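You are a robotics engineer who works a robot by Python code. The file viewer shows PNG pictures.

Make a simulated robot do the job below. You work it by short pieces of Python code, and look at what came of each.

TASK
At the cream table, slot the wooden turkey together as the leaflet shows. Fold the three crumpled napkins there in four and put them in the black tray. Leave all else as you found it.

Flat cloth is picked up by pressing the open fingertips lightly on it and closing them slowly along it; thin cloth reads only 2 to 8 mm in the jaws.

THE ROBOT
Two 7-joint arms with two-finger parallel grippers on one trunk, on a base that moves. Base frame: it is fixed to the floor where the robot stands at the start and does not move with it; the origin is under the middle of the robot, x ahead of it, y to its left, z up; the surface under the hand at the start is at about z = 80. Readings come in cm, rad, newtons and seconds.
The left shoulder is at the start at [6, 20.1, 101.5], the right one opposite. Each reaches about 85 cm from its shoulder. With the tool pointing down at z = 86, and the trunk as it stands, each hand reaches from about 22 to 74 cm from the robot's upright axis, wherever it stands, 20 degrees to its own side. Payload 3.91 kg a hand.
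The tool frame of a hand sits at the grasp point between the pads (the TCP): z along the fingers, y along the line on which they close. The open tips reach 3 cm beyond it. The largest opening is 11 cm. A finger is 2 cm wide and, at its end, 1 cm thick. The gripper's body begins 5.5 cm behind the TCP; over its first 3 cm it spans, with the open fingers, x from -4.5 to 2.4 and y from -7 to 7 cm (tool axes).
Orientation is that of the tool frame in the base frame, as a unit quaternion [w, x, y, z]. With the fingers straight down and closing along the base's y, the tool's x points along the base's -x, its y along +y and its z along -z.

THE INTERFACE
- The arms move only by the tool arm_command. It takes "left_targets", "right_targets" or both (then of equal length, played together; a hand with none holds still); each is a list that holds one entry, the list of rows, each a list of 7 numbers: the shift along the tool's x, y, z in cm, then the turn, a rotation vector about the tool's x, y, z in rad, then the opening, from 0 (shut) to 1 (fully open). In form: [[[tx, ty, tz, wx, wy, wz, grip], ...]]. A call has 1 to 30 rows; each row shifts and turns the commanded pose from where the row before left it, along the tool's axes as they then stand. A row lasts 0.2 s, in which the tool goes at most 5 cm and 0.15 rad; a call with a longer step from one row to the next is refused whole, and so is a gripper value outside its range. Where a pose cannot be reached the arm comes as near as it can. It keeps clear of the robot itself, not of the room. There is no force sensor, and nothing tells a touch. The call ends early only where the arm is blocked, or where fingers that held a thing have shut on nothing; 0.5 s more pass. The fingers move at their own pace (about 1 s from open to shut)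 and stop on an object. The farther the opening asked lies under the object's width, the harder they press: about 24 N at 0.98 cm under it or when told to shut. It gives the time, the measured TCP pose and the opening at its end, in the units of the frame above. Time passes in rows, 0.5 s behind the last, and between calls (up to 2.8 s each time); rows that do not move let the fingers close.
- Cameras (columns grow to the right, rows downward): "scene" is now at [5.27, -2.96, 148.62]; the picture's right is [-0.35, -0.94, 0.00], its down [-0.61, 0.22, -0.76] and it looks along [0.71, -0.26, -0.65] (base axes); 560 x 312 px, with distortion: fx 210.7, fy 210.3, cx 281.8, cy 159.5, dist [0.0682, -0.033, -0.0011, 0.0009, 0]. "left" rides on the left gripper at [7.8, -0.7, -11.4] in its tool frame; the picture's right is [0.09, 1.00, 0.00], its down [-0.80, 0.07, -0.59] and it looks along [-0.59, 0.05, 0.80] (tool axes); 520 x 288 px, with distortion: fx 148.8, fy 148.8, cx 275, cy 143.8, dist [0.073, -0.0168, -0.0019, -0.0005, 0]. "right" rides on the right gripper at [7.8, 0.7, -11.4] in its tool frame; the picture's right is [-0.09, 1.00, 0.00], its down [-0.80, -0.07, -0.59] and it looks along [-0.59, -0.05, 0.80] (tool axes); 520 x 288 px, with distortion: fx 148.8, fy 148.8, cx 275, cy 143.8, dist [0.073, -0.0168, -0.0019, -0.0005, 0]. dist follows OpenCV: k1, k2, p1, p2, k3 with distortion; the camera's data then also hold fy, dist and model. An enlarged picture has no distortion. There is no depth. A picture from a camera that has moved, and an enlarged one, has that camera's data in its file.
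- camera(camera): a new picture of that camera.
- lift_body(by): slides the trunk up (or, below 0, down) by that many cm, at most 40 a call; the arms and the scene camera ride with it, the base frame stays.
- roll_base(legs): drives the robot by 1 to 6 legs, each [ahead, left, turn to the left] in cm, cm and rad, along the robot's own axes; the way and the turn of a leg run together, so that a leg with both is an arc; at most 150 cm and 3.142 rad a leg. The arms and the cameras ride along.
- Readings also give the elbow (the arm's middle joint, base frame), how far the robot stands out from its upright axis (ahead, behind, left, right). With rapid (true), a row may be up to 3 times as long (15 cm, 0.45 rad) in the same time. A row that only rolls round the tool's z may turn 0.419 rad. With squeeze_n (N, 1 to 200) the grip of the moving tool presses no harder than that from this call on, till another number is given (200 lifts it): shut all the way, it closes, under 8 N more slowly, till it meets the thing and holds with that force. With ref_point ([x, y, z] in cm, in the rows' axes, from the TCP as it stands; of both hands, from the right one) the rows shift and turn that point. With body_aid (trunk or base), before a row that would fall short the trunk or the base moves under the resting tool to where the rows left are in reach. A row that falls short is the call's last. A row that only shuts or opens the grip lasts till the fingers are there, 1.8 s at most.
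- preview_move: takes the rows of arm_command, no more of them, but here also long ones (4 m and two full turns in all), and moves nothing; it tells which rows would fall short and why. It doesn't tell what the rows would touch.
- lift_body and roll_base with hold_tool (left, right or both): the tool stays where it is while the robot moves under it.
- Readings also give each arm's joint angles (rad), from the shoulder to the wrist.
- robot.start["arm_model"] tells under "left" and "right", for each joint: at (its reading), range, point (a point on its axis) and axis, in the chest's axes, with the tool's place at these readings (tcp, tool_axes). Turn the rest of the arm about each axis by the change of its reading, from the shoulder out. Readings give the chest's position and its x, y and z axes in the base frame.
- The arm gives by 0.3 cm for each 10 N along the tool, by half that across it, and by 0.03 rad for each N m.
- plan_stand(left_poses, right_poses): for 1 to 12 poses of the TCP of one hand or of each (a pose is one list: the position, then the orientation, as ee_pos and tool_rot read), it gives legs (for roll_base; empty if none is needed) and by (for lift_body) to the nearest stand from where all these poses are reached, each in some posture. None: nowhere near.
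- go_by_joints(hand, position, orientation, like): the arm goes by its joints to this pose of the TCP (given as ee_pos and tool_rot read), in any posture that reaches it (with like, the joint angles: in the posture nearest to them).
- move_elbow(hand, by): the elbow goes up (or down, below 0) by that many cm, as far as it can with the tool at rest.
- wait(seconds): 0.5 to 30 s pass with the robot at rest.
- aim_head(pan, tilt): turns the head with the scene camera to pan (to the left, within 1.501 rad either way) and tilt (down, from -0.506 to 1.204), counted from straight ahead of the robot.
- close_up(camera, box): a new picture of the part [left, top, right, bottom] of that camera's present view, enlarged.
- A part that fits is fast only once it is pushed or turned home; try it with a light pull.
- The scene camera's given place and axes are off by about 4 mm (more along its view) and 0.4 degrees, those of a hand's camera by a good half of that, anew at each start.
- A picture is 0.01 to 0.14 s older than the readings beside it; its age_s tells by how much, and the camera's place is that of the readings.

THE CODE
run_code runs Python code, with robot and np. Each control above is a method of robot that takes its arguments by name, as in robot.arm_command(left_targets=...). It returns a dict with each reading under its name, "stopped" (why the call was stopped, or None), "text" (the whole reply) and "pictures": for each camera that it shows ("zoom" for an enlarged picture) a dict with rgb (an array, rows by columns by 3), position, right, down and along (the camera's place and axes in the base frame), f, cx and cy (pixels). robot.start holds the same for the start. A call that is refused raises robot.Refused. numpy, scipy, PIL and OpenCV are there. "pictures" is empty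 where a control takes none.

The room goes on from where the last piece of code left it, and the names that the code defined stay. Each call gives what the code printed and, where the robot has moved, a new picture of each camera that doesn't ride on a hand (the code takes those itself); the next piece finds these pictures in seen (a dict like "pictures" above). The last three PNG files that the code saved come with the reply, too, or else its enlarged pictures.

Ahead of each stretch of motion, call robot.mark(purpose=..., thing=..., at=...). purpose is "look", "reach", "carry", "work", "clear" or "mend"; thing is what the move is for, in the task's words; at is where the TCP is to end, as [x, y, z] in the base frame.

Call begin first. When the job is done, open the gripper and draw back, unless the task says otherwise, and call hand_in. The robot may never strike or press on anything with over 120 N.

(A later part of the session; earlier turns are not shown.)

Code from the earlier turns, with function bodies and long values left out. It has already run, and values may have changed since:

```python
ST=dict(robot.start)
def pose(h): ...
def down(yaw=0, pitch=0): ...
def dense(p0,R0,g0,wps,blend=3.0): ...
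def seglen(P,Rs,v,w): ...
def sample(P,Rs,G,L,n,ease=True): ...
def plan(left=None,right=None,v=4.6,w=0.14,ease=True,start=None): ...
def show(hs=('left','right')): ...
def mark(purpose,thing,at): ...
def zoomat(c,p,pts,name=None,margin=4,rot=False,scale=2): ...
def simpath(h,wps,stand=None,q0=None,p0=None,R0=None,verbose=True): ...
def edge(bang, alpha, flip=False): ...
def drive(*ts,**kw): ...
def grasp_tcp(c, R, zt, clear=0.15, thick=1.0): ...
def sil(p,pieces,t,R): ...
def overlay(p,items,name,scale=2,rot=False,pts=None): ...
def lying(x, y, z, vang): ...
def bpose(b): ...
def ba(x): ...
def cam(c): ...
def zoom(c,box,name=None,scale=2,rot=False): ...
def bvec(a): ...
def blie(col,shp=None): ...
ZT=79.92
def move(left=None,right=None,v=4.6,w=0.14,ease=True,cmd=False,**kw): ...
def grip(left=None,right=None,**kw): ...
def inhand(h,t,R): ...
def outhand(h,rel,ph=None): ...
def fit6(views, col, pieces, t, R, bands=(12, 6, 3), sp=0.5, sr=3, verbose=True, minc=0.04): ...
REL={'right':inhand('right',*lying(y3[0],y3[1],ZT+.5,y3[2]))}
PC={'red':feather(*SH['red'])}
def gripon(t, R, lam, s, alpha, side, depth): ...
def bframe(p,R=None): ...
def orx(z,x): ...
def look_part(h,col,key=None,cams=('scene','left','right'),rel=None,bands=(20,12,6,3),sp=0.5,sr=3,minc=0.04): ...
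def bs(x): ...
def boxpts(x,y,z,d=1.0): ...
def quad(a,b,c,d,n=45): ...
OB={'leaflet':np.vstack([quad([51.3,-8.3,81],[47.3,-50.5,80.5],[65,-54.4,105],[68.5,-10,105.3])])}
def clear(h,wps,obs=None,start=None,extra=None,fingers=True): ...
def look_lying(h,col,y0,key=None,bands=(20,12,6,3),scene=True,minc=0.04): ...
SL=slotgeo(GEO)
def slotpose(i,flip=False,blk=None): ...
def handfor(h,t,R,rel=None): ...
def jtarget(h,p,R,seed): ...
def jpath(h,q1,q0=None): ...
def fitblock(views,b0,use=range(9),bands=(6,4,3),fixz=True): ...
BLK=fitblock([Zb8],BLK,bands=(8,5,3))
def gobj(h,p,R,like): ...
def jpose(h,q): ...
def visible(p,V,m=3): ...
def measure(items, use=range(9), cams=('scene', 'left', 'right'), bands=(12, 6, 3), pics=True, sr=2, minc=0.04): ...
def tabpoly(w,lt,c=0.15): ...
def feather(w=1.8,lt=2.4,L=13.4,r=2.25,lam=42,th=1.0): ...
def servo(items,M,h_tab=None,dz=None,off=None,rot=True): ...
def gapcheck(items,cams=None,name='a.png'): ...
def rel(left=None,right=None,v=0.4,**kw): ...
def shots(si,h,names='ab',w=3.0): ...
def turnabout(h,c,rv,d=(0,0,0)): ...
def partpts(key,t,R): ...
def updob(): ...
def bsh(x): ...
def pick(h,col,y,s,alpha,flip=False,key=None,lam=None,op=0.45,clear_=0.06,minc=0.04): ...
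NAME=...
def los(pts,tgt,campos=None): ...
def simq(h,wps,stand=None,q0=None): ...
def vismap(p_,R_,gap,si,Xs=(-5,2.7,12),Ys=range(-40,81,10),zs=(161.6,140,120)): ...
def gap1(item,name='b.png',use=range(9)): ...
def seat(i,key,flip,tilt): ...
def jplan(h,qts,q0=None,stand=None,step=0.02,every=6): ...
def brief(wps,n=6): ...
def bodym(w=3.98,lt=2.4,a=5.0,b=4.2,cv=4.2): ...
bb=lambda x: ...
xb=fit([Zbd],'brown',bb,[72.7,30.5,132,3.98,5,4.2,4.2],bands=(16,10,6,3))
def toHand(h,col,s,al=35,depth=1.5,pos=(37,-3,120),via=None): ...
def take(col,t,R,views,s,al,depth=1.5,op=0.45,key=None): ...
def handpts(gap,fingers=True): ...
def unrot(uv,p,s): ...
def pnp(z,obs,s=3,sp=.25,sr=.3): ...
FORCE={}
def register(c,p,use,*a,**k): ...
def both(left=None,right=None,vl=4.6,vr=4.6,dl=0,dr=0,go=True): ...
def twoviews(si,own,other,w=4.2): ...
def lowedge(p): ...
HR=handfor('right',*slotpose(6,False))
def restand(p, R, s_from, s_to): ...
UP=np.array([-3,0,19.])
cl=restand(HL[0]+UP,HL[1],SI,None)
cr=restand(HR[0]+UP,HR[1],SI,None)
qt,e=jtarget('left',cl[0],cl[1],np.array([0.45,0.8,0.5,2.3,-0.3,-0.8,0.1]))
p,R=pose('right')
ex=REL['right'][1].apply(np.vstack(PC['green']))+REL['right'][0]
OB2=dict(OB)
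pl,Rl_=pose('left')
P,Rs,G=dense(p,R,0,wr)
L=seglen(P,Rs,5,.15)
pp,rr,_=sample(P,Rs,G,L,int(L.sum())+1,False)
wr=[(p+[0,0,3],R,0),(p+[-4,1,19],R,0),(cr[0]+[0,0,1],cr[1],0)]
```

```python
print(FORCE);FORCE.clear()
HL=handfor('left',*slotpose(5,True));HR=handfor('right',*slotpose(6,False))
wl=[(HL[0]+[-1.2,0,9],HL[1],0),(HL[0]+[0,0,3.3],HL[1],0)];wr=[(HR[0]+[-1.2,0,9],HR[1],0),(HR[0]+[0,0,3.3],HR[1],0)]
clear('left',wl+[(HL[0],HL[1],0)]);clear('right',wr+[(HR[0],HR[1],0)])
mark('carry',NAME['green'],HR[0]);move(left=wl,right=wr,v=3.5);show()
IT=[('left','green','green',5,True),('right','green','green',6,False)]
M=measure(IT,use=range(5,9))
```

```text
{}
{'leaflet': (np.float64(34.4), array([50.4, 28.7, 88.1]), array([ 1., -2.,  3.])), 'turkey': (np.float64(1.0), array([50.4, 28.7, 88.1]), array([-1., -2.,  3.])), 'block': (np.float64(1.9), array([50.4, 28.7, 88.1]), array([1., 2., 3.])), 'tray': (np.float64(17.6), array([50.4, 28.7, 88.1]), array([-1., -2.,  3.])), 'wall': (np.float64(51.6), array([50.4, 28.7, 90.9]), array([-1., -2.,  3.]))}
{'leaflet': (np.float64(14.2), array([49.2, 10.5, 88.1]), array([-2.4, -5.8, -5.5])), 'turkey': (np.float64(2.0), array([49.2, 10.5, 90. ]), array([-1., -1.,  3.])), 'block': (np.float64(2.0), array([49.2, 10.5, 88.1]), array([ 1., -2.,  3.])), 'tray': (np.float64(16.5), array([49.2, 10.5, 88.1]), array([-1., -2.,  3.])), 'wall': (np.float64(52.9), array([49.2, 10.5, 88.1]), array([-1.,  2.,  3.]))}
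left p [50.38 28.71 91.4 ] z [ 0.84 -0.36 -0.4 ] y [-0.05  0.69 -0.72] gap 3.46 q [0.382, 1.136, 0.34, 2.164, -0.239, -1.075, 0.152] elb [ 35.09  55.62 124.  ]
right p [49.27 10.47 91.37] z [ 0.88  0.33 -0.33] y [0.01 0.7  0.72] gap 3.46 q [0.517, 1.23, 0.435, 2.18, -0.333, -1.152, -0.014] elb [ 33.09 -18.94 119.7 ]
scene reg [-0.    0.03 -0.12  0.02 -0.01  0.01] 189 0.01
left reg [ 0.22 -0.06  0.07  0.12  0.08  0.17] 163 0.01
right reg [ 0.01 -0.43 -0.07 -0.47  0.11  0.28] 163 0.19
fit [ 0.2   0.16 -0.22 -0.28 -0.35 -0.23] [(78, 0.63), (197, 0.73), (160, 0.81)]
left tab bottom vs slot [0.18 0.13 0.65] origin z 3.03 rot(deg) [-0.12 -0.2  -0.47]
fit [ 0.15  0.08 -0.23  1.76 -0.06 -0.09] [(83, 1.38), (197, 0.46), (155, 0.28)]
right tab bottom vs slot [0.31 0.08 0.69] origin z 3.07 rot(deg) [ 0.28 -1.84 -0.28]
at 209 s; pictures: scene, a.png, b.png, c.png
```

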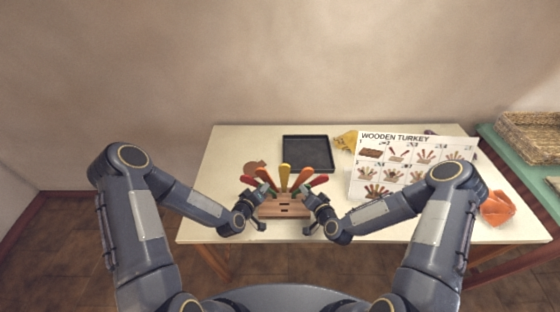

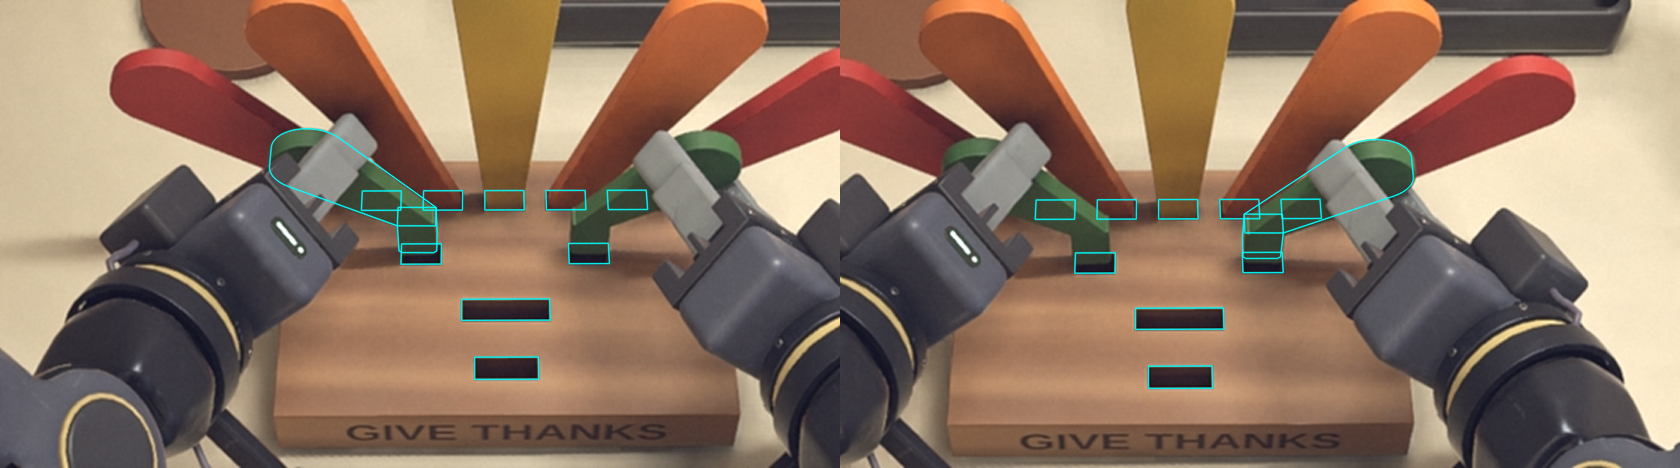

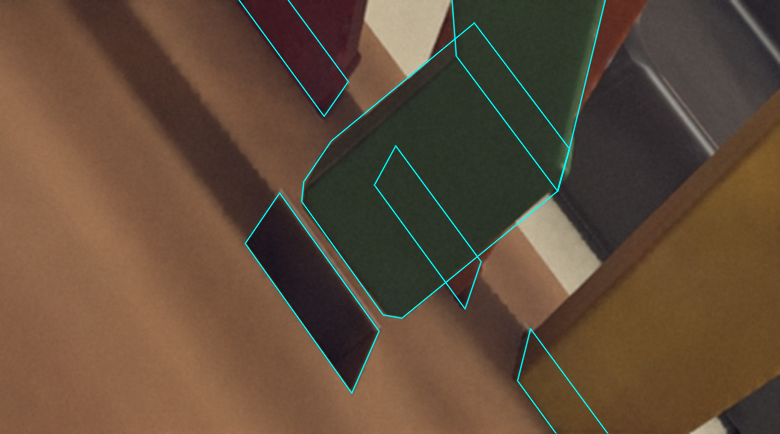

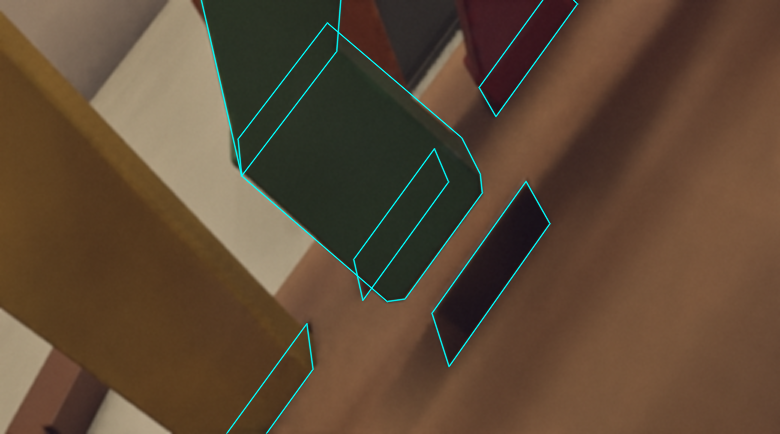

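```python
S=servo(IT,M,0.2)
mark('work',NAME['green'],S['right'][0])
move(left=[(*S['left'],0)],right=[(*S['right'],0)],v=0.5,w=0.02);show()
for (h,*_),(t,R) in zip(IT,M): pass
REL0=dict(REL)
REL['left']=inhand('left',slotpose(5,True)[0]+[0,0,2.58],slotpose(5,True)[1]);REL['right']=inhand('right',slotpose(6)[0]+[0,0,2.58],slotpose(6)[1])
M=measure(IT,use=[7,8,5,6],bands=(6,3),sr=1)
```

```text
left p [50.25 28.55 91.  ] z [ 0.84 -0.35 -0.41] y [-0.06  0.69 -0.72] gap 3.46 q [0.377, 1.152, 0.339, 2.162, -0.23, -1.094, 0.147] elb [ 35.43  55.32 123.5 ]
right p [49.19 10.42 91.07] z [ 0.87  0.34 -0.36] y [0.02 0.7  0.71] gap 3.46 q [0.511, 1.218, 0.431, 2.178, -0.311, -1.119, -0.014] elb [ 33.05 -18.85 120.2 ]
scene reg [-0.01  0.04 -0.25  0.05 -0.02 -0.06] 186 0.19
left reg [ 0.23 -0.09  0.07  0.02  0.    0.18] 104 0.03
right reg [-0.49 -1.27 -0.33 -3.64  2.26  0.03] 120 0.5
fit [ 0.15 -0.02  0.   -0.44 -0.16  0.09] [(78, 1.24), (199, 0.78), (168, 0.49)]
left tab bottom vs slot [ 0.17 -0.02  0.2 ] origin z 2.58 rot(deg) [ 0.09 -0.44 -0.16]
fit [-0.04 -0.04  0.2   2.61  2.37  0.52] [(82, 1.04), (202, 0.55), (173, 0.37)]
right tab bottom vs slot [ 0.07 -0.06  0.4 ] origin z 2.78 rot(deg) [-0.54 -2.61  2.37]
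at 210 s; pictures: scene, a.png, b.png, c.png
```

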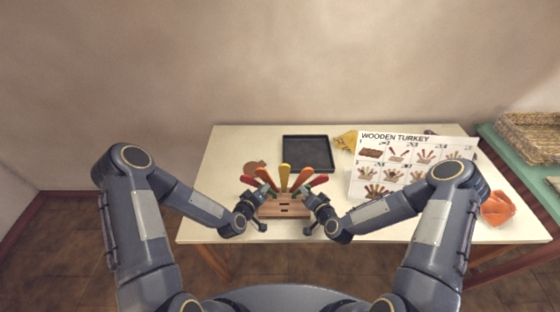

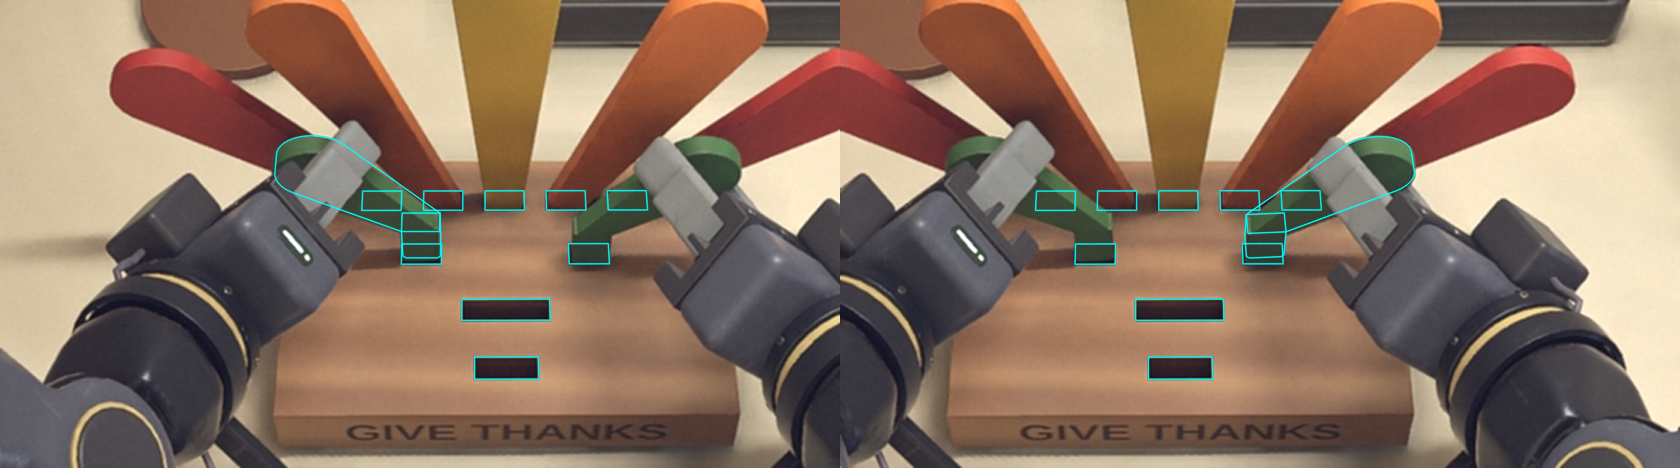

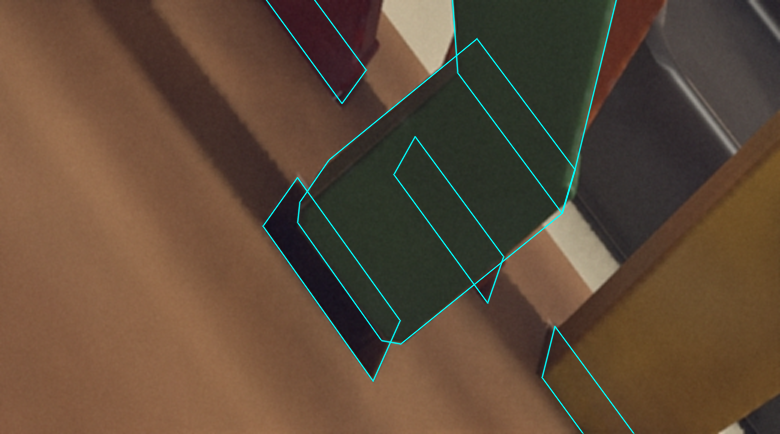

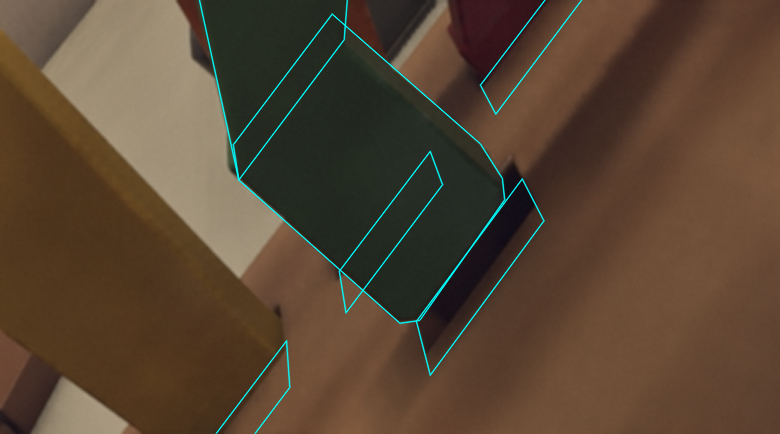

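```python
FORCE.update(scene=np.array([0,0.03,-0.12,0.02,-0.01,0.01]),left=np.array([0.22,-0.07,0.07,0.08,0.05,0.17]),right=np.array([0.01,-0.43,-0.07,-0.47,0.11,0.28]))
M=measure(IT,bands=(6,3),sr=1)
G=gapcheck(IT)
```

```text
fit [ 0.15 -0.03 -0.   -0.41 -0.09  0.12] [(78, 1.08), (195, 0.76), (165, 0.5)]
left tab bottom vs slot [ 0.17 -0.02  0.2 ] origin z 2.58 rot(deg) [ 0.12 -0.41 -0.09]
fit [-0.17 -0.02  0.13  0.49  1.67  0.07] [(84, 0.66), (197, 0.55), (168, 0.43)]
right tab bottom vs slot [-0.15 -0.02  0.33] origin z 2.71 rot(deg) [-0.07 -0.49  1.67]
left scene slot front -0.585 tab edge -0.362 gap 0.223 k 0.60
left left slot front -0.562 tab edge -0.008 gap 0.554 k 1.76
left front clearance 0.050 height 0.287
right scene slot front -0.846 tab edge 1.008 gap 1.854 k 0.60
right right slot front -0.554 tab edge 0.046 gap 0.600 k 2.15
right front clearance 2.341 height -0.809
at 210 s; pictures: b.png, c.png, a.png
```

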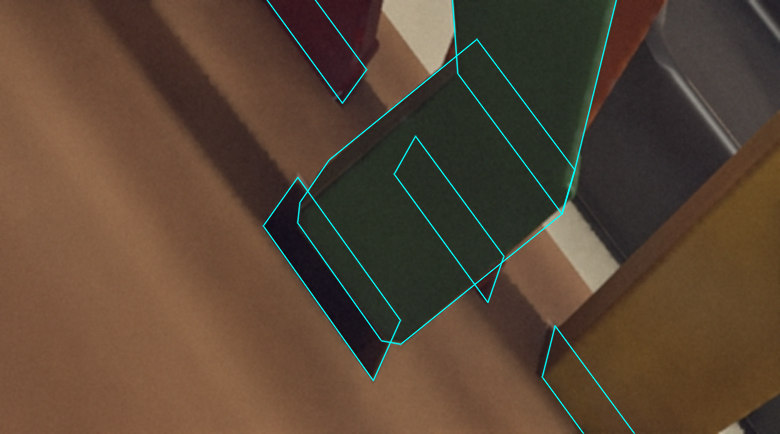

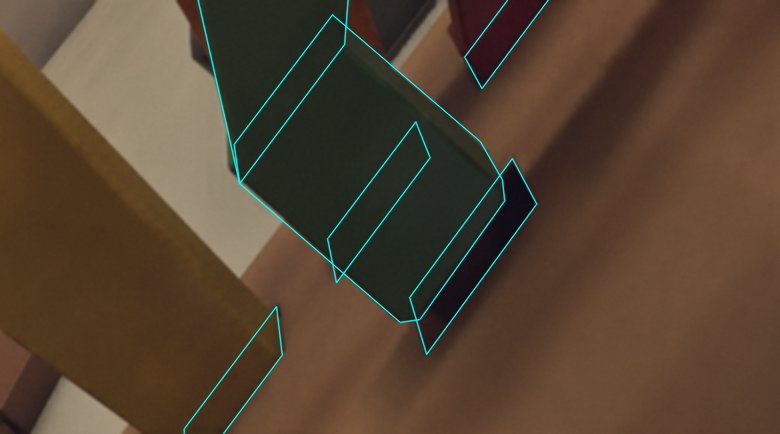

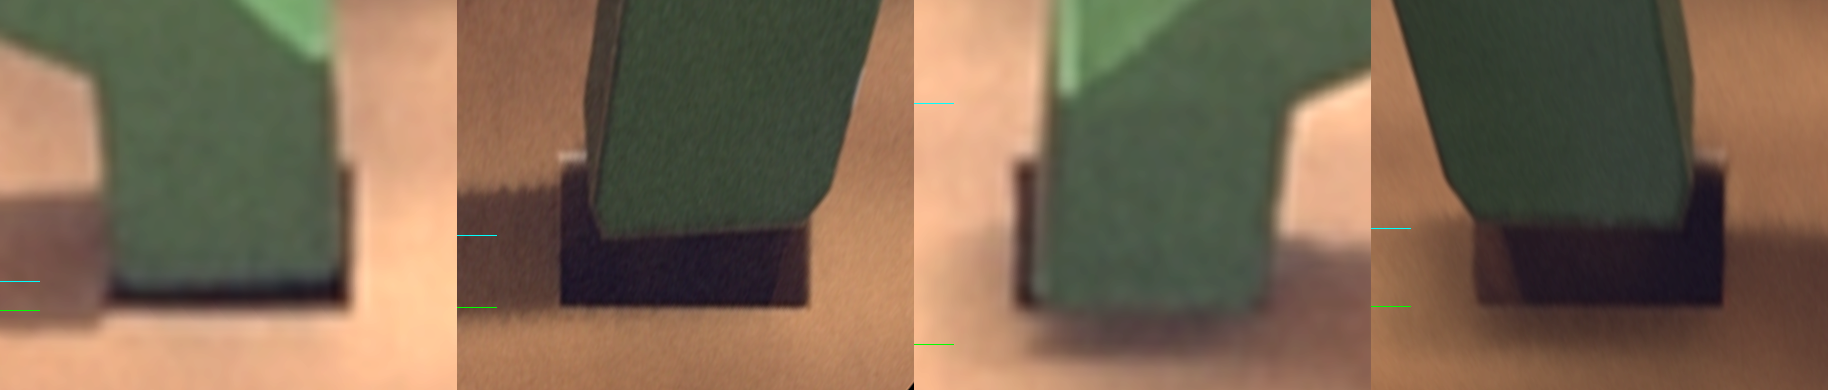

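```python
rel(left=[0.03,0,-0.17],right=[0.25,0.0,-0.22],v=0.3)
G=gapcheck(IT)
```

```text
left moved [-0.02 -0.01 -0.17] turn [-0.   -0.01 -0.14] gap 3.46
right moved [ 0.3  -0.01 -0.27] turn [0. 0. 0.] gap 3.46
left scene slot front -0.592 tab edge -0.446 gap 0.146 k 0.60
left left slot front -0.569 tab edge -0.315 gap 0.254 k 1.79
left front clearance 0.092 height 0.091
right scene slot front -0.592 tab edge -0.400 gap 0.192 k 0.60
right right slot front -0.585 tab edge -0.277 gap 0.308 k 2.19
right front clearance 0.149 height 0.072
at 210 s; pictures: scene, a.png
```

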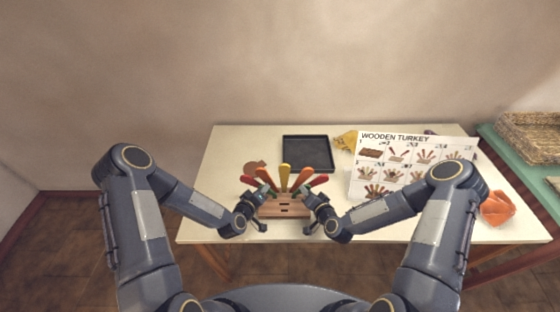

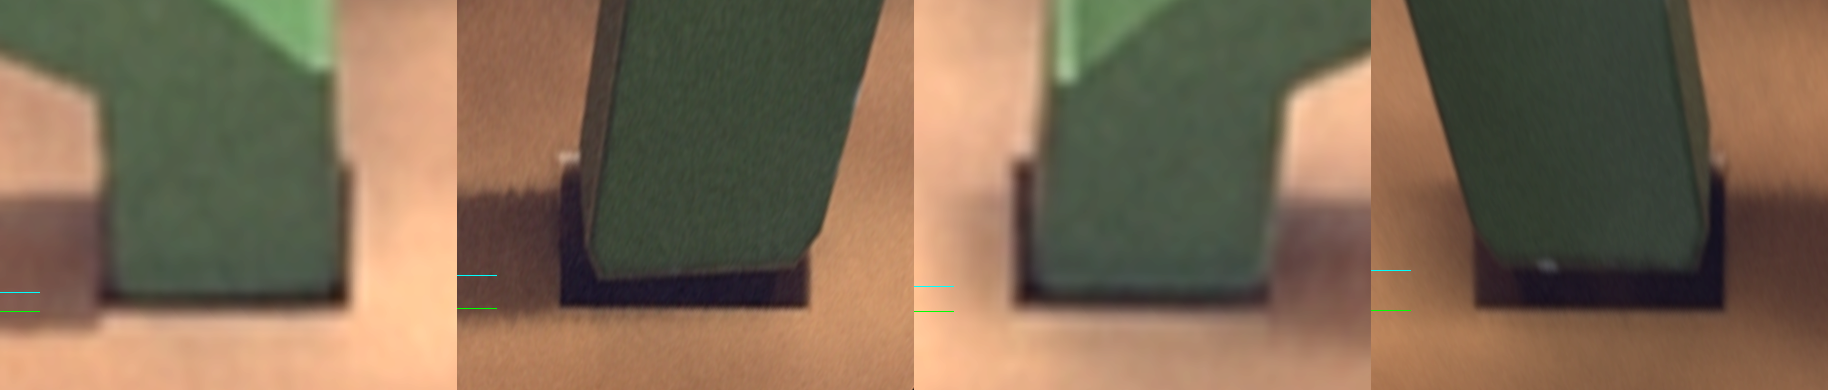

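```python
rel(left=[[-0.02,0,-0.05],[0,0,-0.5]],right=[[-0.08,0.02,-0.03],[0,0,-0.52]],v=0.25)
G=gapcheck(IT)
```

```text
left moved [ 0.04  0.07 -0.59] turn [0.   0.01 0.14] gap 3.46
right moved [-0.11 -0.02 -0.59] turn [0. 0. 0.] gap 3.46
left scene slot front -0.585 tab edge 1.308 gap 1.892 k 0.60
left left slot front -0.577 tab edge -0.446 gap 0.131 k 1.92
left front clearance 2.697 height -1.334
right scene slot front -0.600 tab edge -0.392 gap 0.208 k 0.60
right right slot front -0.600 tab edge -0.469 gap 0.131 k 2.40
right front clearance 0.233 height -0.043
at 212 s; pictures: scene, a.png
```

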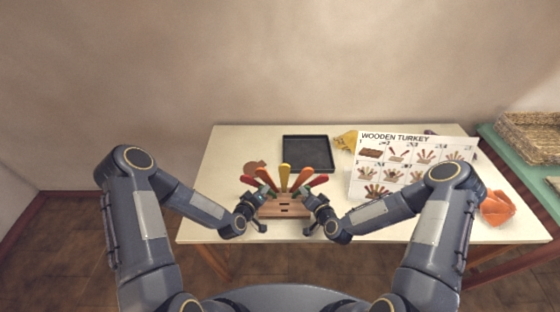

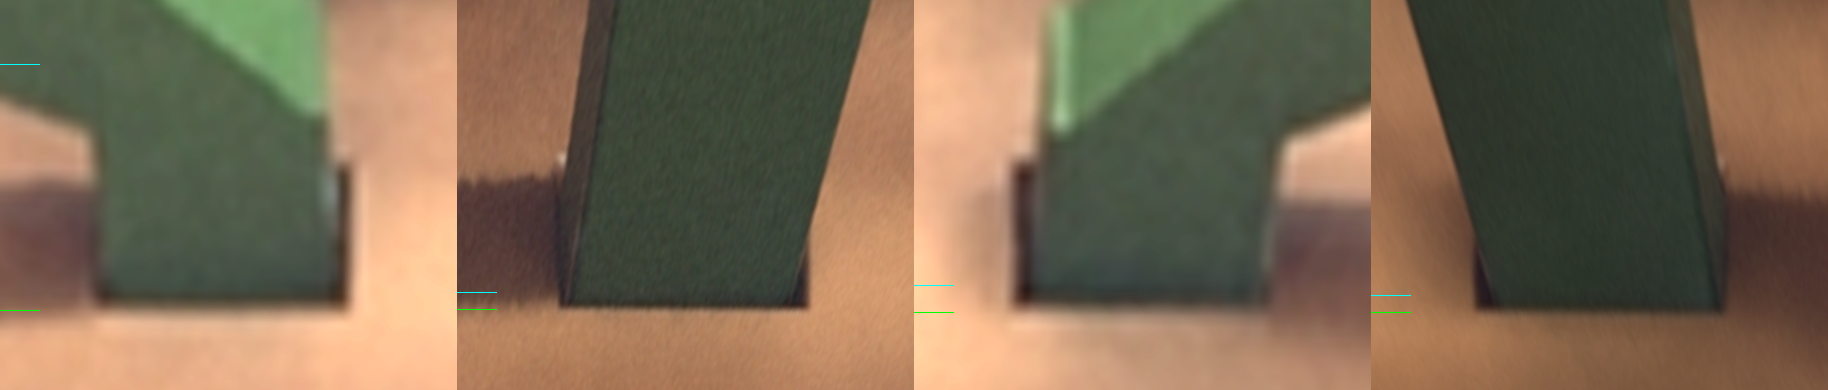

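```python
rel(left=[[0,-0.05,-0.3],[0,0,-1.75]],right=[[0,0.05,-0.3],[0,0,-1.75]],v=0.4)
show();M=measure(IT,bands=(6,3),sr=1)
```

```text
left off by [0.04 0.08 0.34]
right off by [-0.06  0.04  0.33]
left moved [ 0.04  0.03 -1.71] turn [-0.2  -0.71 -0.06] gap 3.46
right moved [-0.06  0.09 -1.72] turn [ 0.22 -0.43  0.04] gap 3.46
left p [50.31 28.64 88.53] z [ 0.85 -0.35 -0.39] y [-0.05  0.69 -0.73] gap 3.46 q [0.396, 1.234, 0.309, 2.108, -0.297, -1.124, 0.152] elb [ 36.19  55.31 120.8 ]
right p [49.32 10.49 88.49] z [ 0.87  0.34 -0.35] y [0.01 0.7  0.71] gap 3.46 q [0.525, 1.299, 0.396, 2.119, -0.379, -1.136, -0.003] elb [ 33.64 -18.72 117.5 ]
fit [-0.12 -0.11  0.01  0.2  -2.62 -0.48] [(59, 0.2), (153, 0.54), (55, 0.14)]
left tab bottom vs slot [ 0.02 -0.07 -2.22] origin z 0.16 rot(deg) [-0.66 -0.51 -2.68]
fit [-0.18 -0.02  0.09 -2.36 -1.71  0.17] [(67, 0.51), (146, 0.53), (61, 0.98)]
right tab bottom vs slot [-0.1   0.06 -2.25] origin z 0.13 rot(deg) [ 0.07  1.93 -1.66]
at 213 s; pictures: scene, a.png, b.png, c.png
```

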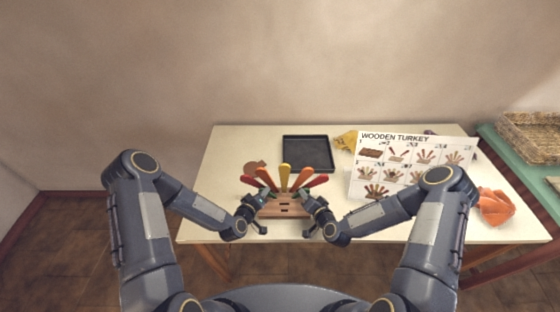

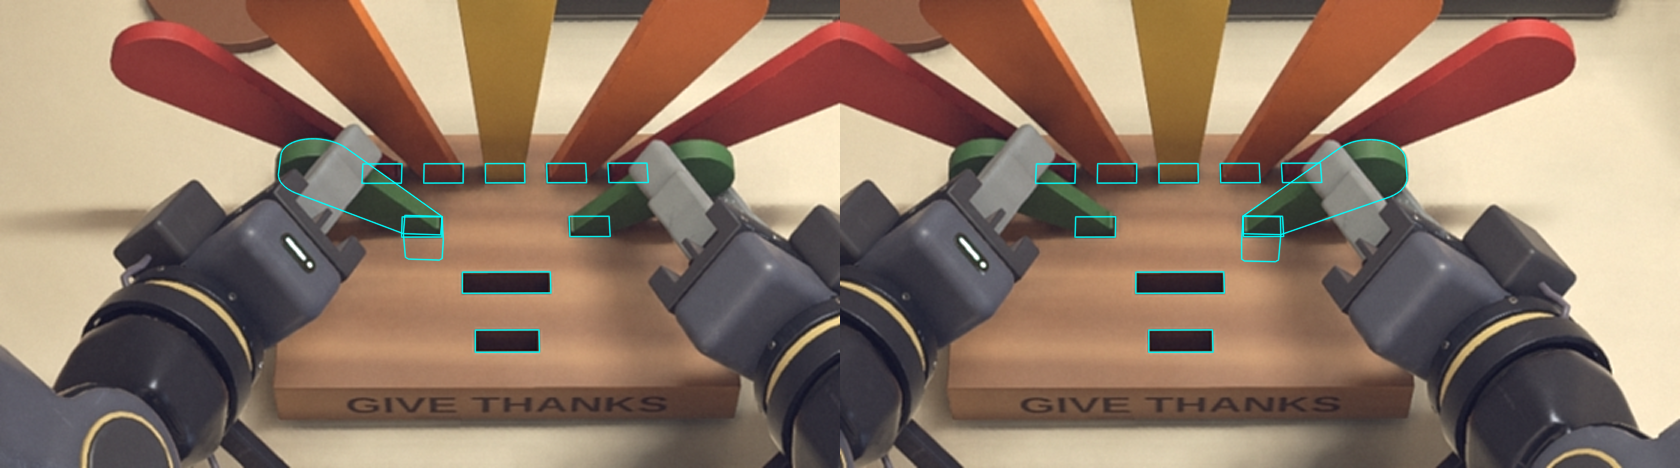

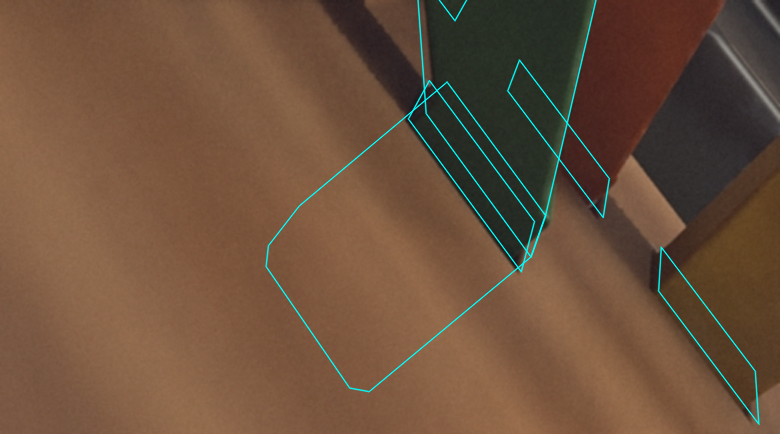

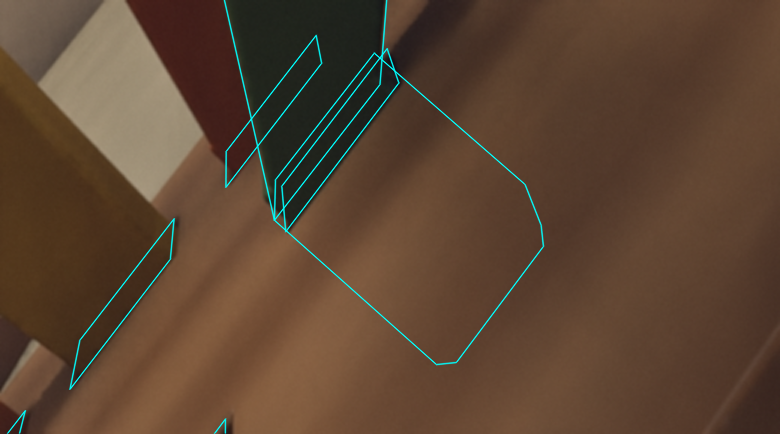

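```python
seat(5,'green',True,3);seat(6,'green',False,3)
pl,Rl_=pose('left');pr,Rr_=pose('right')
mark('clear',NAME['green'],pr-5*Rr_.apply([0,0,1]))
move(left=[(pl+[0,0,-0.1],Rl_,0)],right=[(pr+[0,0,-0.1],Rr_,0)]);grip(left=0.43,right=0.43)
yb=np.array(xb[:3]);Rg=edge(yb[2],28);g=grasp_tcp(yb[:2]+4.58*bvec(yb[2]),Rg,ZT,clear=0.06);print(g)
pl,Rl_=pose('left');pr,Rr_=pose('right')
wl=[(pl-4*Rl_.apply([0,0,1]),Rl_,0.43),(pl+[-6,8,14],Rl_,0.6),(np.array([56,46,106.]),down(40,15),0.9),(g+[-2,3,14],Rg,1),(g+[0,0,3.5],Rg,1)]
q=simpath('left',wl);clear('left',wl)
relb=(Rg.inv().apply(lying(yb[0],yb[1],ZT+.5,yb[2])[0]-g),Rg.inv()*lying(yb[0],yb[1],ZT+.5,yb[2])[1])
HB=handfor('left',*slotpose(7),rel=relb);print(HB[0],HB[1].as_matrix())
print(NAME)
```

```text
gaps 4.76 4.76
[68.64 35.48 83.1 ]
left [46.9 29.9 89.8] err 0.00 q [ 0.42  1.19  0.29  2.23 -0.31 -1.19  0.14] elb [ 35.  56. 122.] wr [30. 37. 98.] leaf 47.9 margin 0.42
left [ 44.2  36.5 102.1] err 0.00 q [ 0.58  0.61  0.4   2.48 -0.34 -0.88  0.32] elb [ 23.  60. 137.] wr [ 27.  44. 110.] leaf 49.0 margin 0.17
left [ 56.  46. 106.] err 0.00 q [-0.72  0.95 -1.21  1.53  0.52  0.87  0.26] elb [ 27.  30. 139.] wr [ 52.  43. 126.] leaf 52.9 margin 0.24
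left [66.6 38.5 97.1] err 0.00 q [-0.36  1.2  -1.02  1.16  1.22  1.03  1.53] elb [ 36.  34. 130.] wr [ 60.  46. 115.] leaf 49.2 margin 0.86
left [68.6 35.5 86.6] err 0.00 q [-0.27  1.43 -0.93  1.01  1.31  0.9   1.53] elb [ 38.  33. 122.] wr [ 62.  43. 105.] leaf 48.9 margin 0.63
{'leaflet': (np.float64(33.7), array([49.4, 28.8, 88.5]), array([ 1. , -3.4,  3. ])), 'turkey': (np.float64(0.4), array([49.4, 28.8, 88.5]), array([-0.5,  2.4,  2.5])), 'block': (np.float64(1.3), array([49.4, 28.8, 88.5]), array([1. , 3.4, 3. ])), 'tray': (np.float64(10.6), array([68.6, 35.5, 86.6]), array([1. , 6.5, 3. ])), 'wall': (np.float64(30.1), array([68.6, 35.5, 86.6]), array([ 1. , -6.5,  3. ]))}
[46.29 19.69 88.95] [[-0.47  0.01  0.88]
 [ 0.    1.   -0.01]
 [-0.88 -0.   -0.47]]
{'red': 'red feather', 'orange': 'orange feather', 'yellow': 'yellow feather', 'green': 'green feather', 'body': 'turkey body', 'head': 'turkey head'}
at 215 s; pictures: scene
```

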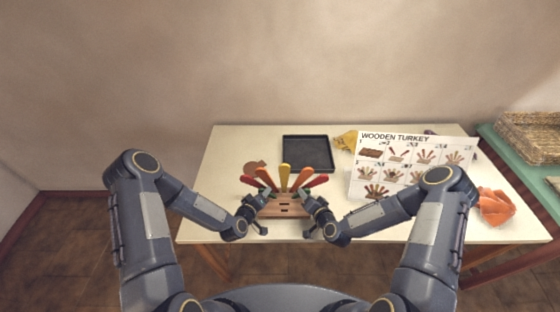

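```python
w0=[(pl-4*Rl_.apply([0,0,1]),Rl_,0.43),(pl+[-5,7,13],Rl_,0.6)]
q0=simpath('left',w0)
qt,e=jtarget('left',g+[-1.5,2,12],Rg,np.array([0.4,1.0,0.4,1.2,0.,1,2.2]));print(qt,e)
wj,q=jplan('left',[qt],q0);brief(wj);print(q)
wl=w0+[(a,b,min(1,0.6+0.4*(i+1)/len(wj))) for i,(a,b) in enumerate(wj)]+[(g+[0,0,3.5],Rg,1)]
q=simpath('left',wl,verbose=False);print(q);clear('left',wl[1:],start=wl[0][:2])
# right hand: side viewpoint for the central slots
for yaw,pit,P in ((70,58,(45,-3.7,96)),(65,50,(43,-1,97))):
    Rv=down(yaw,pit);cp=np.array(P)+Rv.apply([7.8,0.7,-11.4]);print(cp)
    wr=[(pr-4*Rr_.apply([0,0,1]),Rr_,0.43),(np.array(P,float),Rv,0.43)];simpath('right',wr);clear('right',wr[1:],start=wr[0][:2])
```

```text
left [46.9 29.9 89.8] err 0.00 q [ 0.42  1.19  0.29  2.23 -0.31 -1.19  0.14] elb [ 35.  56. 122.] wr [30. 37. 98.] leaf 47.9 margin 0.42
left [ 45.2  35.5 101.1] err 0.00 q [ 0.54  0.68  0.39  2.45 -0.3  -0.91  0.28] elb [ 25.  59. 136.] wr [ 28.  43. 109.] leaf 48.7 margin 0.21
[ 0.22  1.03  0.23  1.14 -0.2   0.69  2.24] 2.3024216127992717e-14
   [ 47.  35. 100.] [ 0.8 -0.4 -0.4] [-0.5 -0.7 -0.5]
   [52. 35. 97.] [ 0.7 -0.4 -0.5] [-0.5 -0.8 -0.2]
   [57. 35. 95.] [ 0.7 -0.4 -0.6] [-0.4 -0.9  0.2]
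   [61. 35. 94.] [ 0.6 -0.5 -0.7] [-0.2 -0.9  0.5]
   [64. 34. 95.] [ 0.5 -0.5 -0.7] [ 0.  -0.8  0.6]
   [65. 35. 95.] [ 0.4 -0.5 -0.8] [ 0.3 -0.7  0.6]
   [66. 36. 94.] [ 0.3 -0.4 -0.9] [ 0.5 -0.7  0.5]
   [65. 37. 93.] [ 0.2 -0.4 -0.9] [ 0.6 -0.7  0.4]
[ 0.01  1.06 -0.18  1.14  0.31  0.74  1.95]
[ 0.04  1.24 -0.15  1.01  0.35  0.62  1.9 ]
{'leaflet': (np.float64(35.7), array([46.7, 30.3, 90.6]), array([ 1. , -3.4,  3. ])), 'turkey': (np.float64(0.0), array([58.6, 35. , 94.6]), array([-1. ,  5.8, -0.5])), 'block': (np.float64(3.4), array([46.7, 30.3, 90.6]), array([1. , 3.4, 3. ])), 'tray': (np.float64(10.6), array([68.6, 35.5, 86.6]), array([1. , 6.5, 3. ])), 'wall': (np.float64(30.1), array([68.6, 35.5, 86.6]), array([ 1. , -6.5,  3. ]))}
[ 39.62 -16.43  95.43]
right [45.9  9.  89.5] err 0.00 q [ 0.58  1.26  0.37  2.24 -0.42 -1.19 -0.02] elb [ 32. -20. 118.] wr [28.  2. 97.] leaf 33.4 margin 0.42
right [45.  -3.7 96. ] err 0.00 q [ 0.6   0.72  0.05  1.83 -2.26 -0.9   0.61] elb [ 24. -21. 134.] wr [ 39. -20. 107.] leaf 25.8 margin 0.42
{'leaflet': (np.float64(10.8), array([45. , -3.3, 95.8]), array([ 1. , -4. ,  0.5])), 'turkey': (np.float64(2.9), array([45.9,  8.6, 89.7]), array([-1. , -2.4,  3. ])), 'block': (np.float64(2.9), array([45.9,  8.6, 89.7]), array([ 1. , -3.4,  3. ])), 'tray': (np.float64(19.8), array([45.7,  6.2, 91. ]), array([-1. , -3.4,  3. ])), 'wall': (np.float64(55.4), array([45.5,  3.3, 92.4]), array([-1. , -3.4,  3. ]))}
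[ 36.56 -13.16  98.35]
right [45.9  9.  89.5] err 0.00 q [ 0.58  1.26  0.37  2.24 -0.42 -1.19 -0.02] elb [ 32. -20. 118.] wr [28.  2. 97.] leaf 33.4 margin 0.42
right [43. -1. 97.] err 0.00 q [ 0.55  0.59  0.1   2.03 -2.21 -0.65  0.67] elb [ 22. -19. 137.] wr [ 36. -15. 110.] leaf 28.1 margin 0.41
{'leaflet': (np.float64(13.5), array([43.8,  1.7, 95. ]), array([ 1. , -4. ,  0.5])), 'turkey': (np.float64(2.9), array([45.8,  8.7, 89.8]), array([-1. , -2.4,  3. ])), 'block': (np.float64(2.9), array([45.8,  8.7, 89.8]), array([ 1. , -3.4,  3. ])), 'tray': (np.float64(19.9), array([45.8,  8.7, 89.8]), array([-1. , -3.4,  3. ])), 'wall': (np.float64(56.2), array([45.8,  8.7, 89.8]), array([-1. , -3.4,  3. ]))}
at 215 s; pictures: none, as the robot has not moved
```

```python
best=None
for a in ([-6,12,16],[-4,16,18],[-6,8,20]):
  for b in ([-4,12,22],[-6,8,25],[0,14,18]):
    w0=[(pl-4*Rl_.apply([0,0,1]),Rl_,0.43),(pl+a,Rl_,0.6)]
    q0=simpath('left',w0,verbose=False)
    qt,e=jtarget('left',g+b,Rg,np.array([0.5,0.9,0.5,1.2,-0.3,1,2.2]))
    wj,q=jplan('left',[qt],q0)
    wl=w0+[(a_,b_,min(1,0.6+0.4*(i+1)/len(wj))) for i,(a_,b_) in enumerate(wj)]+[(g+[-1,2,11],Rg,1),(g+[0,0,3.5],Rg,1)]
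    q=simpath('left',wl,verbose=False);print(a,b,q,len(plan(left=wl)['left']));clear('left',wl[2:],obs={'t':OB['turkey']},start=wl[1][:2])
```

```text
[-6, 12, 16] [-4, 12, 22] [ 0.16  1.24  0.11  1.01 -0.05  0.6   2.12] 26
{'t': (np.float64(4.4), array([68.6, 35.5, 86.6]), array([ -2.6,   5.4, -10.8]))}
[-6, 12, 16] [-6, 8, 25] [ 0.16  1.24  0.1   1.01 -0.04  0.6   2.12] 26
{'t': (np.float64(4.4), array([68.6, 35.5, 86.6]), array([ -2.6,   5.4, -10.8]))}
[-6, 12, 16] [0, 14, 18] [ 0.16  1.24  0.1   1.01 -0.04  0.6   2.12] 26
{'t': (np.float64(4.4), array([68.6, 35.5, 86.6]), array([ -2.6,   5.4, -10.8]))}
[-4, 16, 18] [-4, 12, 22] [ 0.21  1.24  0.21  1.01 -0.21  0.6   2.21] 27
{'t': (np.float64(4.4), array([68.6, 35.5, 86.6]), array([ -2.6,   5.4, -10.8]))}
[-4, 16, 18] [-6, 8, 25] [ 0.21  1.24  0.21  1.01 -0.2   0.6   2.21] 27
{'t': (np.float64(4.4), array([68.6, 35.5, 86.6]), array([ -2.6,   5.4, -10.8]))}
[-4, 16, 18] [0, 14, 18] [ 0.21  1.25  0.22  1.01 -0.21  0.6   2.21] 26
{'t': (np.float64(4.4), array([68.6, 35.5, 86.6]), array([ -2.6,   5.4, -10.8]))}
[-6, 8, 20] [-4, 12, 22] [0.13 1.24 0.04 1.01 0.06 0.6  2.06] 27
{'t': (np.float64(4.4), array([68.6, 35.5, 86.6]), array([ -2.6,   5.4, -10.8]))}
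[-6, 8, 20] [-6, 8, 25] [0.13 1.24 0.04 1.01 0.05 0.6  2.06] 27
{'t': (np.float64(4.4), array([68.6, 35.5, 86.6]), array([ -2.6,   5.4, -10.8]))}
[-6, 8, 20] [0, 14, 18] [0.13 1.24 0.03 1.01 0.07 0.6  2.06] 26
{'t': (np.float64(4.4), array([68.6, 35.5, 86.6]), array([ -2.6,   5.4, -10.8]))}
at 215 s; pictures: none, as the robot has not moved
```

```python
w0=[(pl-4*Rl_.apply([0,0,1]),Rl_,0.43),(pl+[-4,16,18],Rl_,0.6)]
q0=simpath('left',w0,verbose=False)
qt,e=jtarget('left',g+[0,12,18],Rg,np.array([0.5,0.9,0.5,1.2,-0.3,1,2.2]));wj,q=jplan('left',[qt],q0)
wl=w0+[(a_,b_,min(1,0.6+0.4*(i+1)/len(wj))) for i,(a_,b_) in enumerate(wj)]+[(g+[-1,2,11],Rg,1),(g+[0,0,4],Rg,1)]
wr=[(pr-4*Rr_.apply([0,0,1]),Rr_,0.43),(np.array([46,-2,97.]),down(78,52),0.43)]
simpath('right',wr);clear('right',wr[1:],start=wr[0][:2]);clear('left',wl[1:],start=wl[0][:2])
mark('reach',NAME['body'],g)
r=both(wl,wr,vl=4.6,vr=2.5);show()
if r is not None:
    yb=look_lying('left','brown',yb,'body');print(yb)
    p=cam('right');zoomat('right',p,[[43,9,83],[57,30,101],[43,30,83],[57,9,83],[55,2,90]],'c.png',rot=True)
```

```text
right [45.9  9.  89.5] err 0.00 q [ 0.58  1.26  0.37  2.24 -0.42 -1.19 -0.02] elb [ 32. -20. 118.] wr [28.  2. 97.] leaf 33.4 margin 0.42
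right [46. -2. 97.] err 0.00 q [ 0.49  0.7   0.04  1.77 -2.44 -0.91  0.78] elb [ 25. -19. 135.] wr [ 43. -18. 110.] leaf 24.1 margin 0.42
{'leaflet': (np.float64(10.7), array([46. , -0.4, 95.9]), array([ 2.4, -5.8, -5.5])), 'turkey': (np.float64(2.8), array([45.9,  8.7, 89.7]), array([-1. , -2.4,  3. ])), 'block': (np.float64(2.8), array([45.9,  8.7, 89.7]), array([ 1. , -3.4,  3. ])), 'tray': (np.float64(19.6), array([45.9,  6.4, 91.3]), array([-1. , -3.4,  3. ])), 'wall': (np.float64(54.1), array([46., -2., 97.]), array([-2.4, -5.8, -5.5]))}
{'leaflet': (np.float64(36.0), array([46.8, 30.5, 90.5]), array([ 1. , -3.4,  3. ])), 'turkey': (np.float64(2.3), array([46.8, 30.5, 90.5]), array([-1. ,  2.4,  3. ])), 'block': (np.float64(3.4), array([46.8, 30.5, 90.5]), array([1. , 3.4, 3. ])), 'tray': (np.float64(10.6), array([68.6, 35.5, 87.1]), array([1. , 6.5, 3. ])), 'wall': (np.float64(30.1), array([68.6, 35.5, 87.1]), array([ 1. , -6.5,  3. ]))}
26 every row is in reach
left p [68.69 35.42 87.06] z [ 0.31 -0.37 -0.88] y [-0.76 -0.64  0.  ] gap 10.74 q [0.216, 1.223, 0.213, 1.033, -0.197, 0.59, 2.204] elb [ 37.61  50.27 123.1 ]
right p [45.95 -1.98 97.04] z [ 0.16  0.77 -0.62] y [-0.98  0.21  0.01] gap 4.76 q [0.449, 0.696, -0.005, 1.777, -2.41, -0.92, 0.754] elb [ 24.96 -17.85 135.8 ]
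fit [ 72.56  30.99 130.1 ] [(232, 0.54)]
[ 72.56  30.99 130.1 ]
at 220 s; pictures: scene, a.png, b.png, c.png
```

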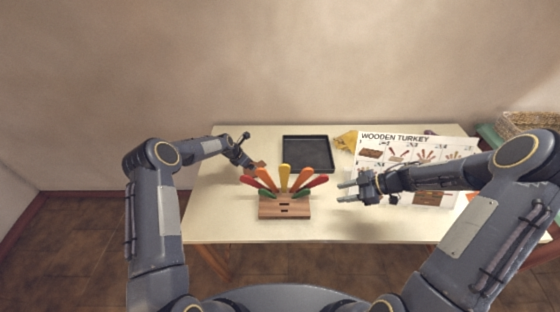

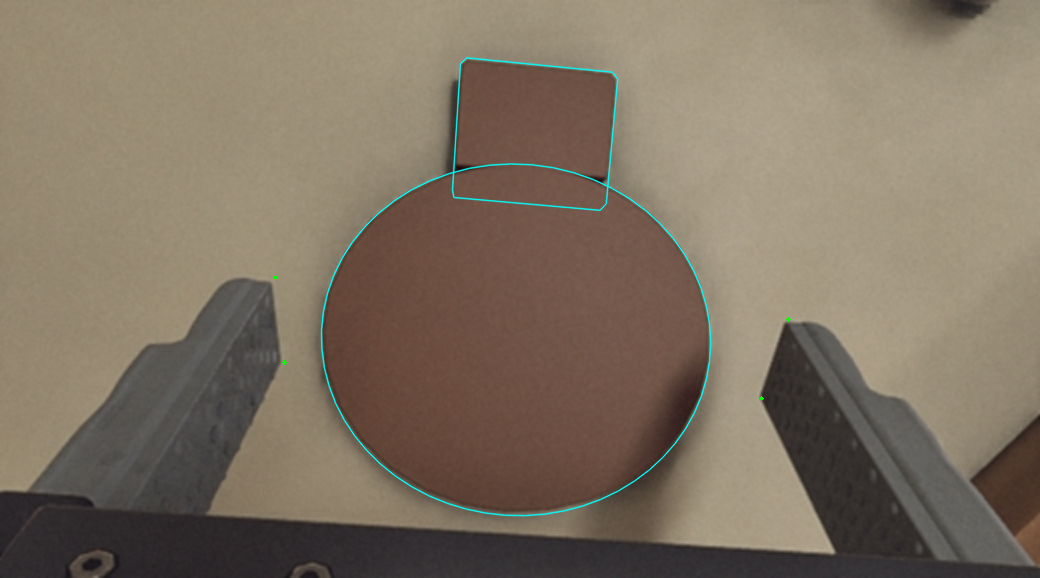

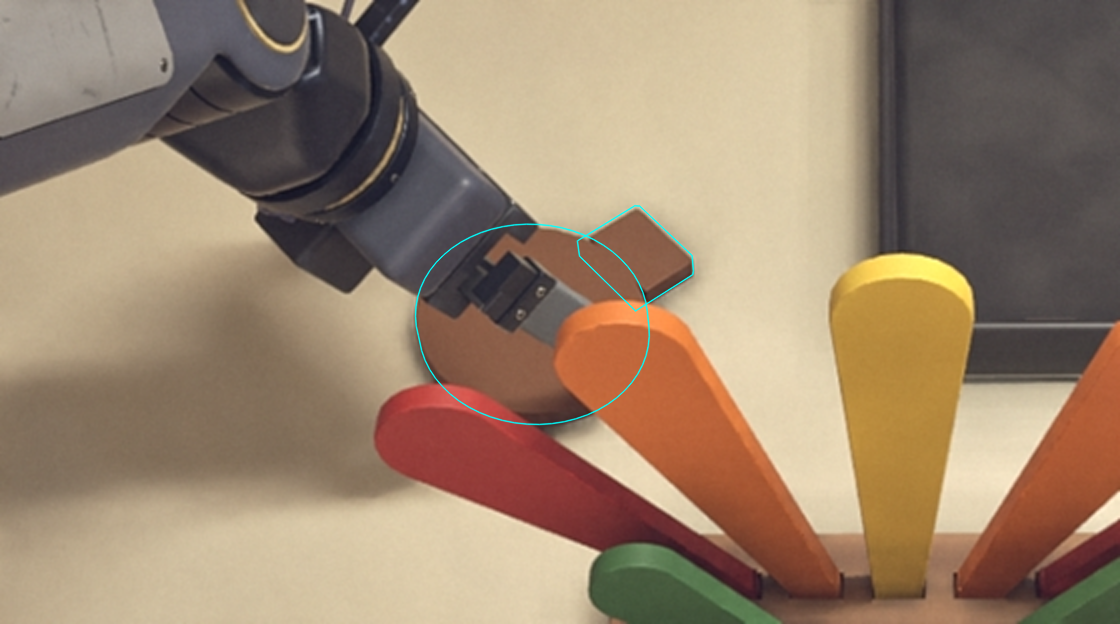

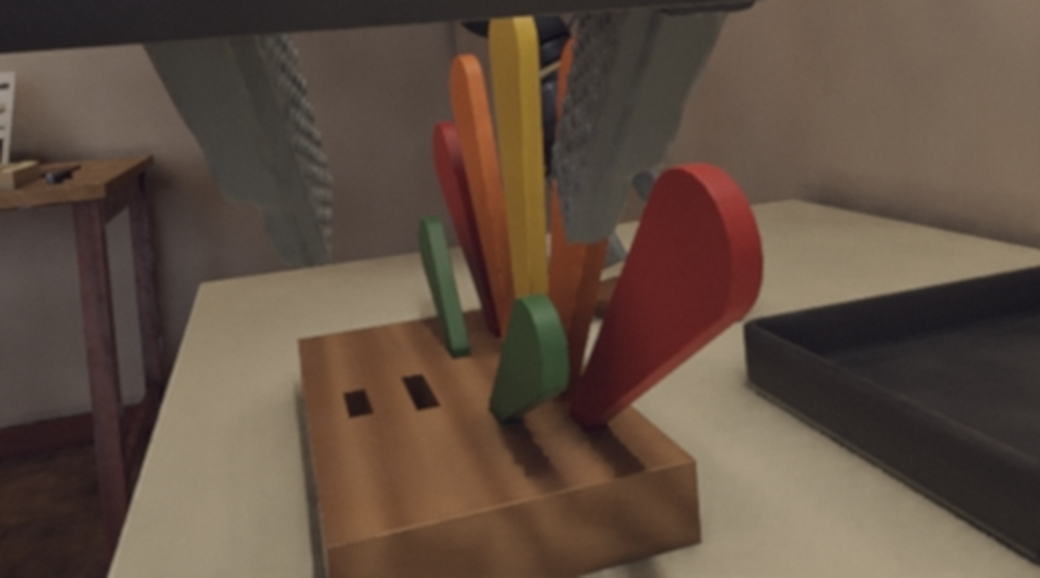

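```python
print([np.round([a[:,0].min(),a[:,0].max(),a[:,1].min(),a[:,1].max()],2) for a in PC['body']])
Rg=edge(yb[2],28);g=grasp_tcp(yb[:2]+4.58*bvec(yb[2]),Rg,ZT,clear=0.06)
move(left=[(g+[0,0,1.2],Rg,1)],v=2);show(['left'])
yb1=look_lying('left','brown',yb,'body',scene=False);print(yb1)
rl=inhand('left',*lying(yb1[0],yb1[1],ZT+.5,yb1[2]));c_=rl[0]+rl[1].apply([0,4.58,0]);print(c_)
```

```text
[array([-1.98,  1.98, -2.38,  0.8 ]), array([-5.12,  5.12,  0.01,  9.15])]
left p [68.79 35.58 84.28] z [ 0.29 -0.36 -0.89] y [-0.76 -0.64  0.  ] gap 10.74 q [0.222, 1.286, 0.201, 0.983, -0.195, 0.585, 2.187] elb [ 38.3   49.91 121.1 ]
fit [ 72.55  31.01 130.19] [(237, 0.62)]
[ 72.55  31.01 130.19]
[-0.59  0.06  4.04]
at 221 s; pictures: scene, a.png
```

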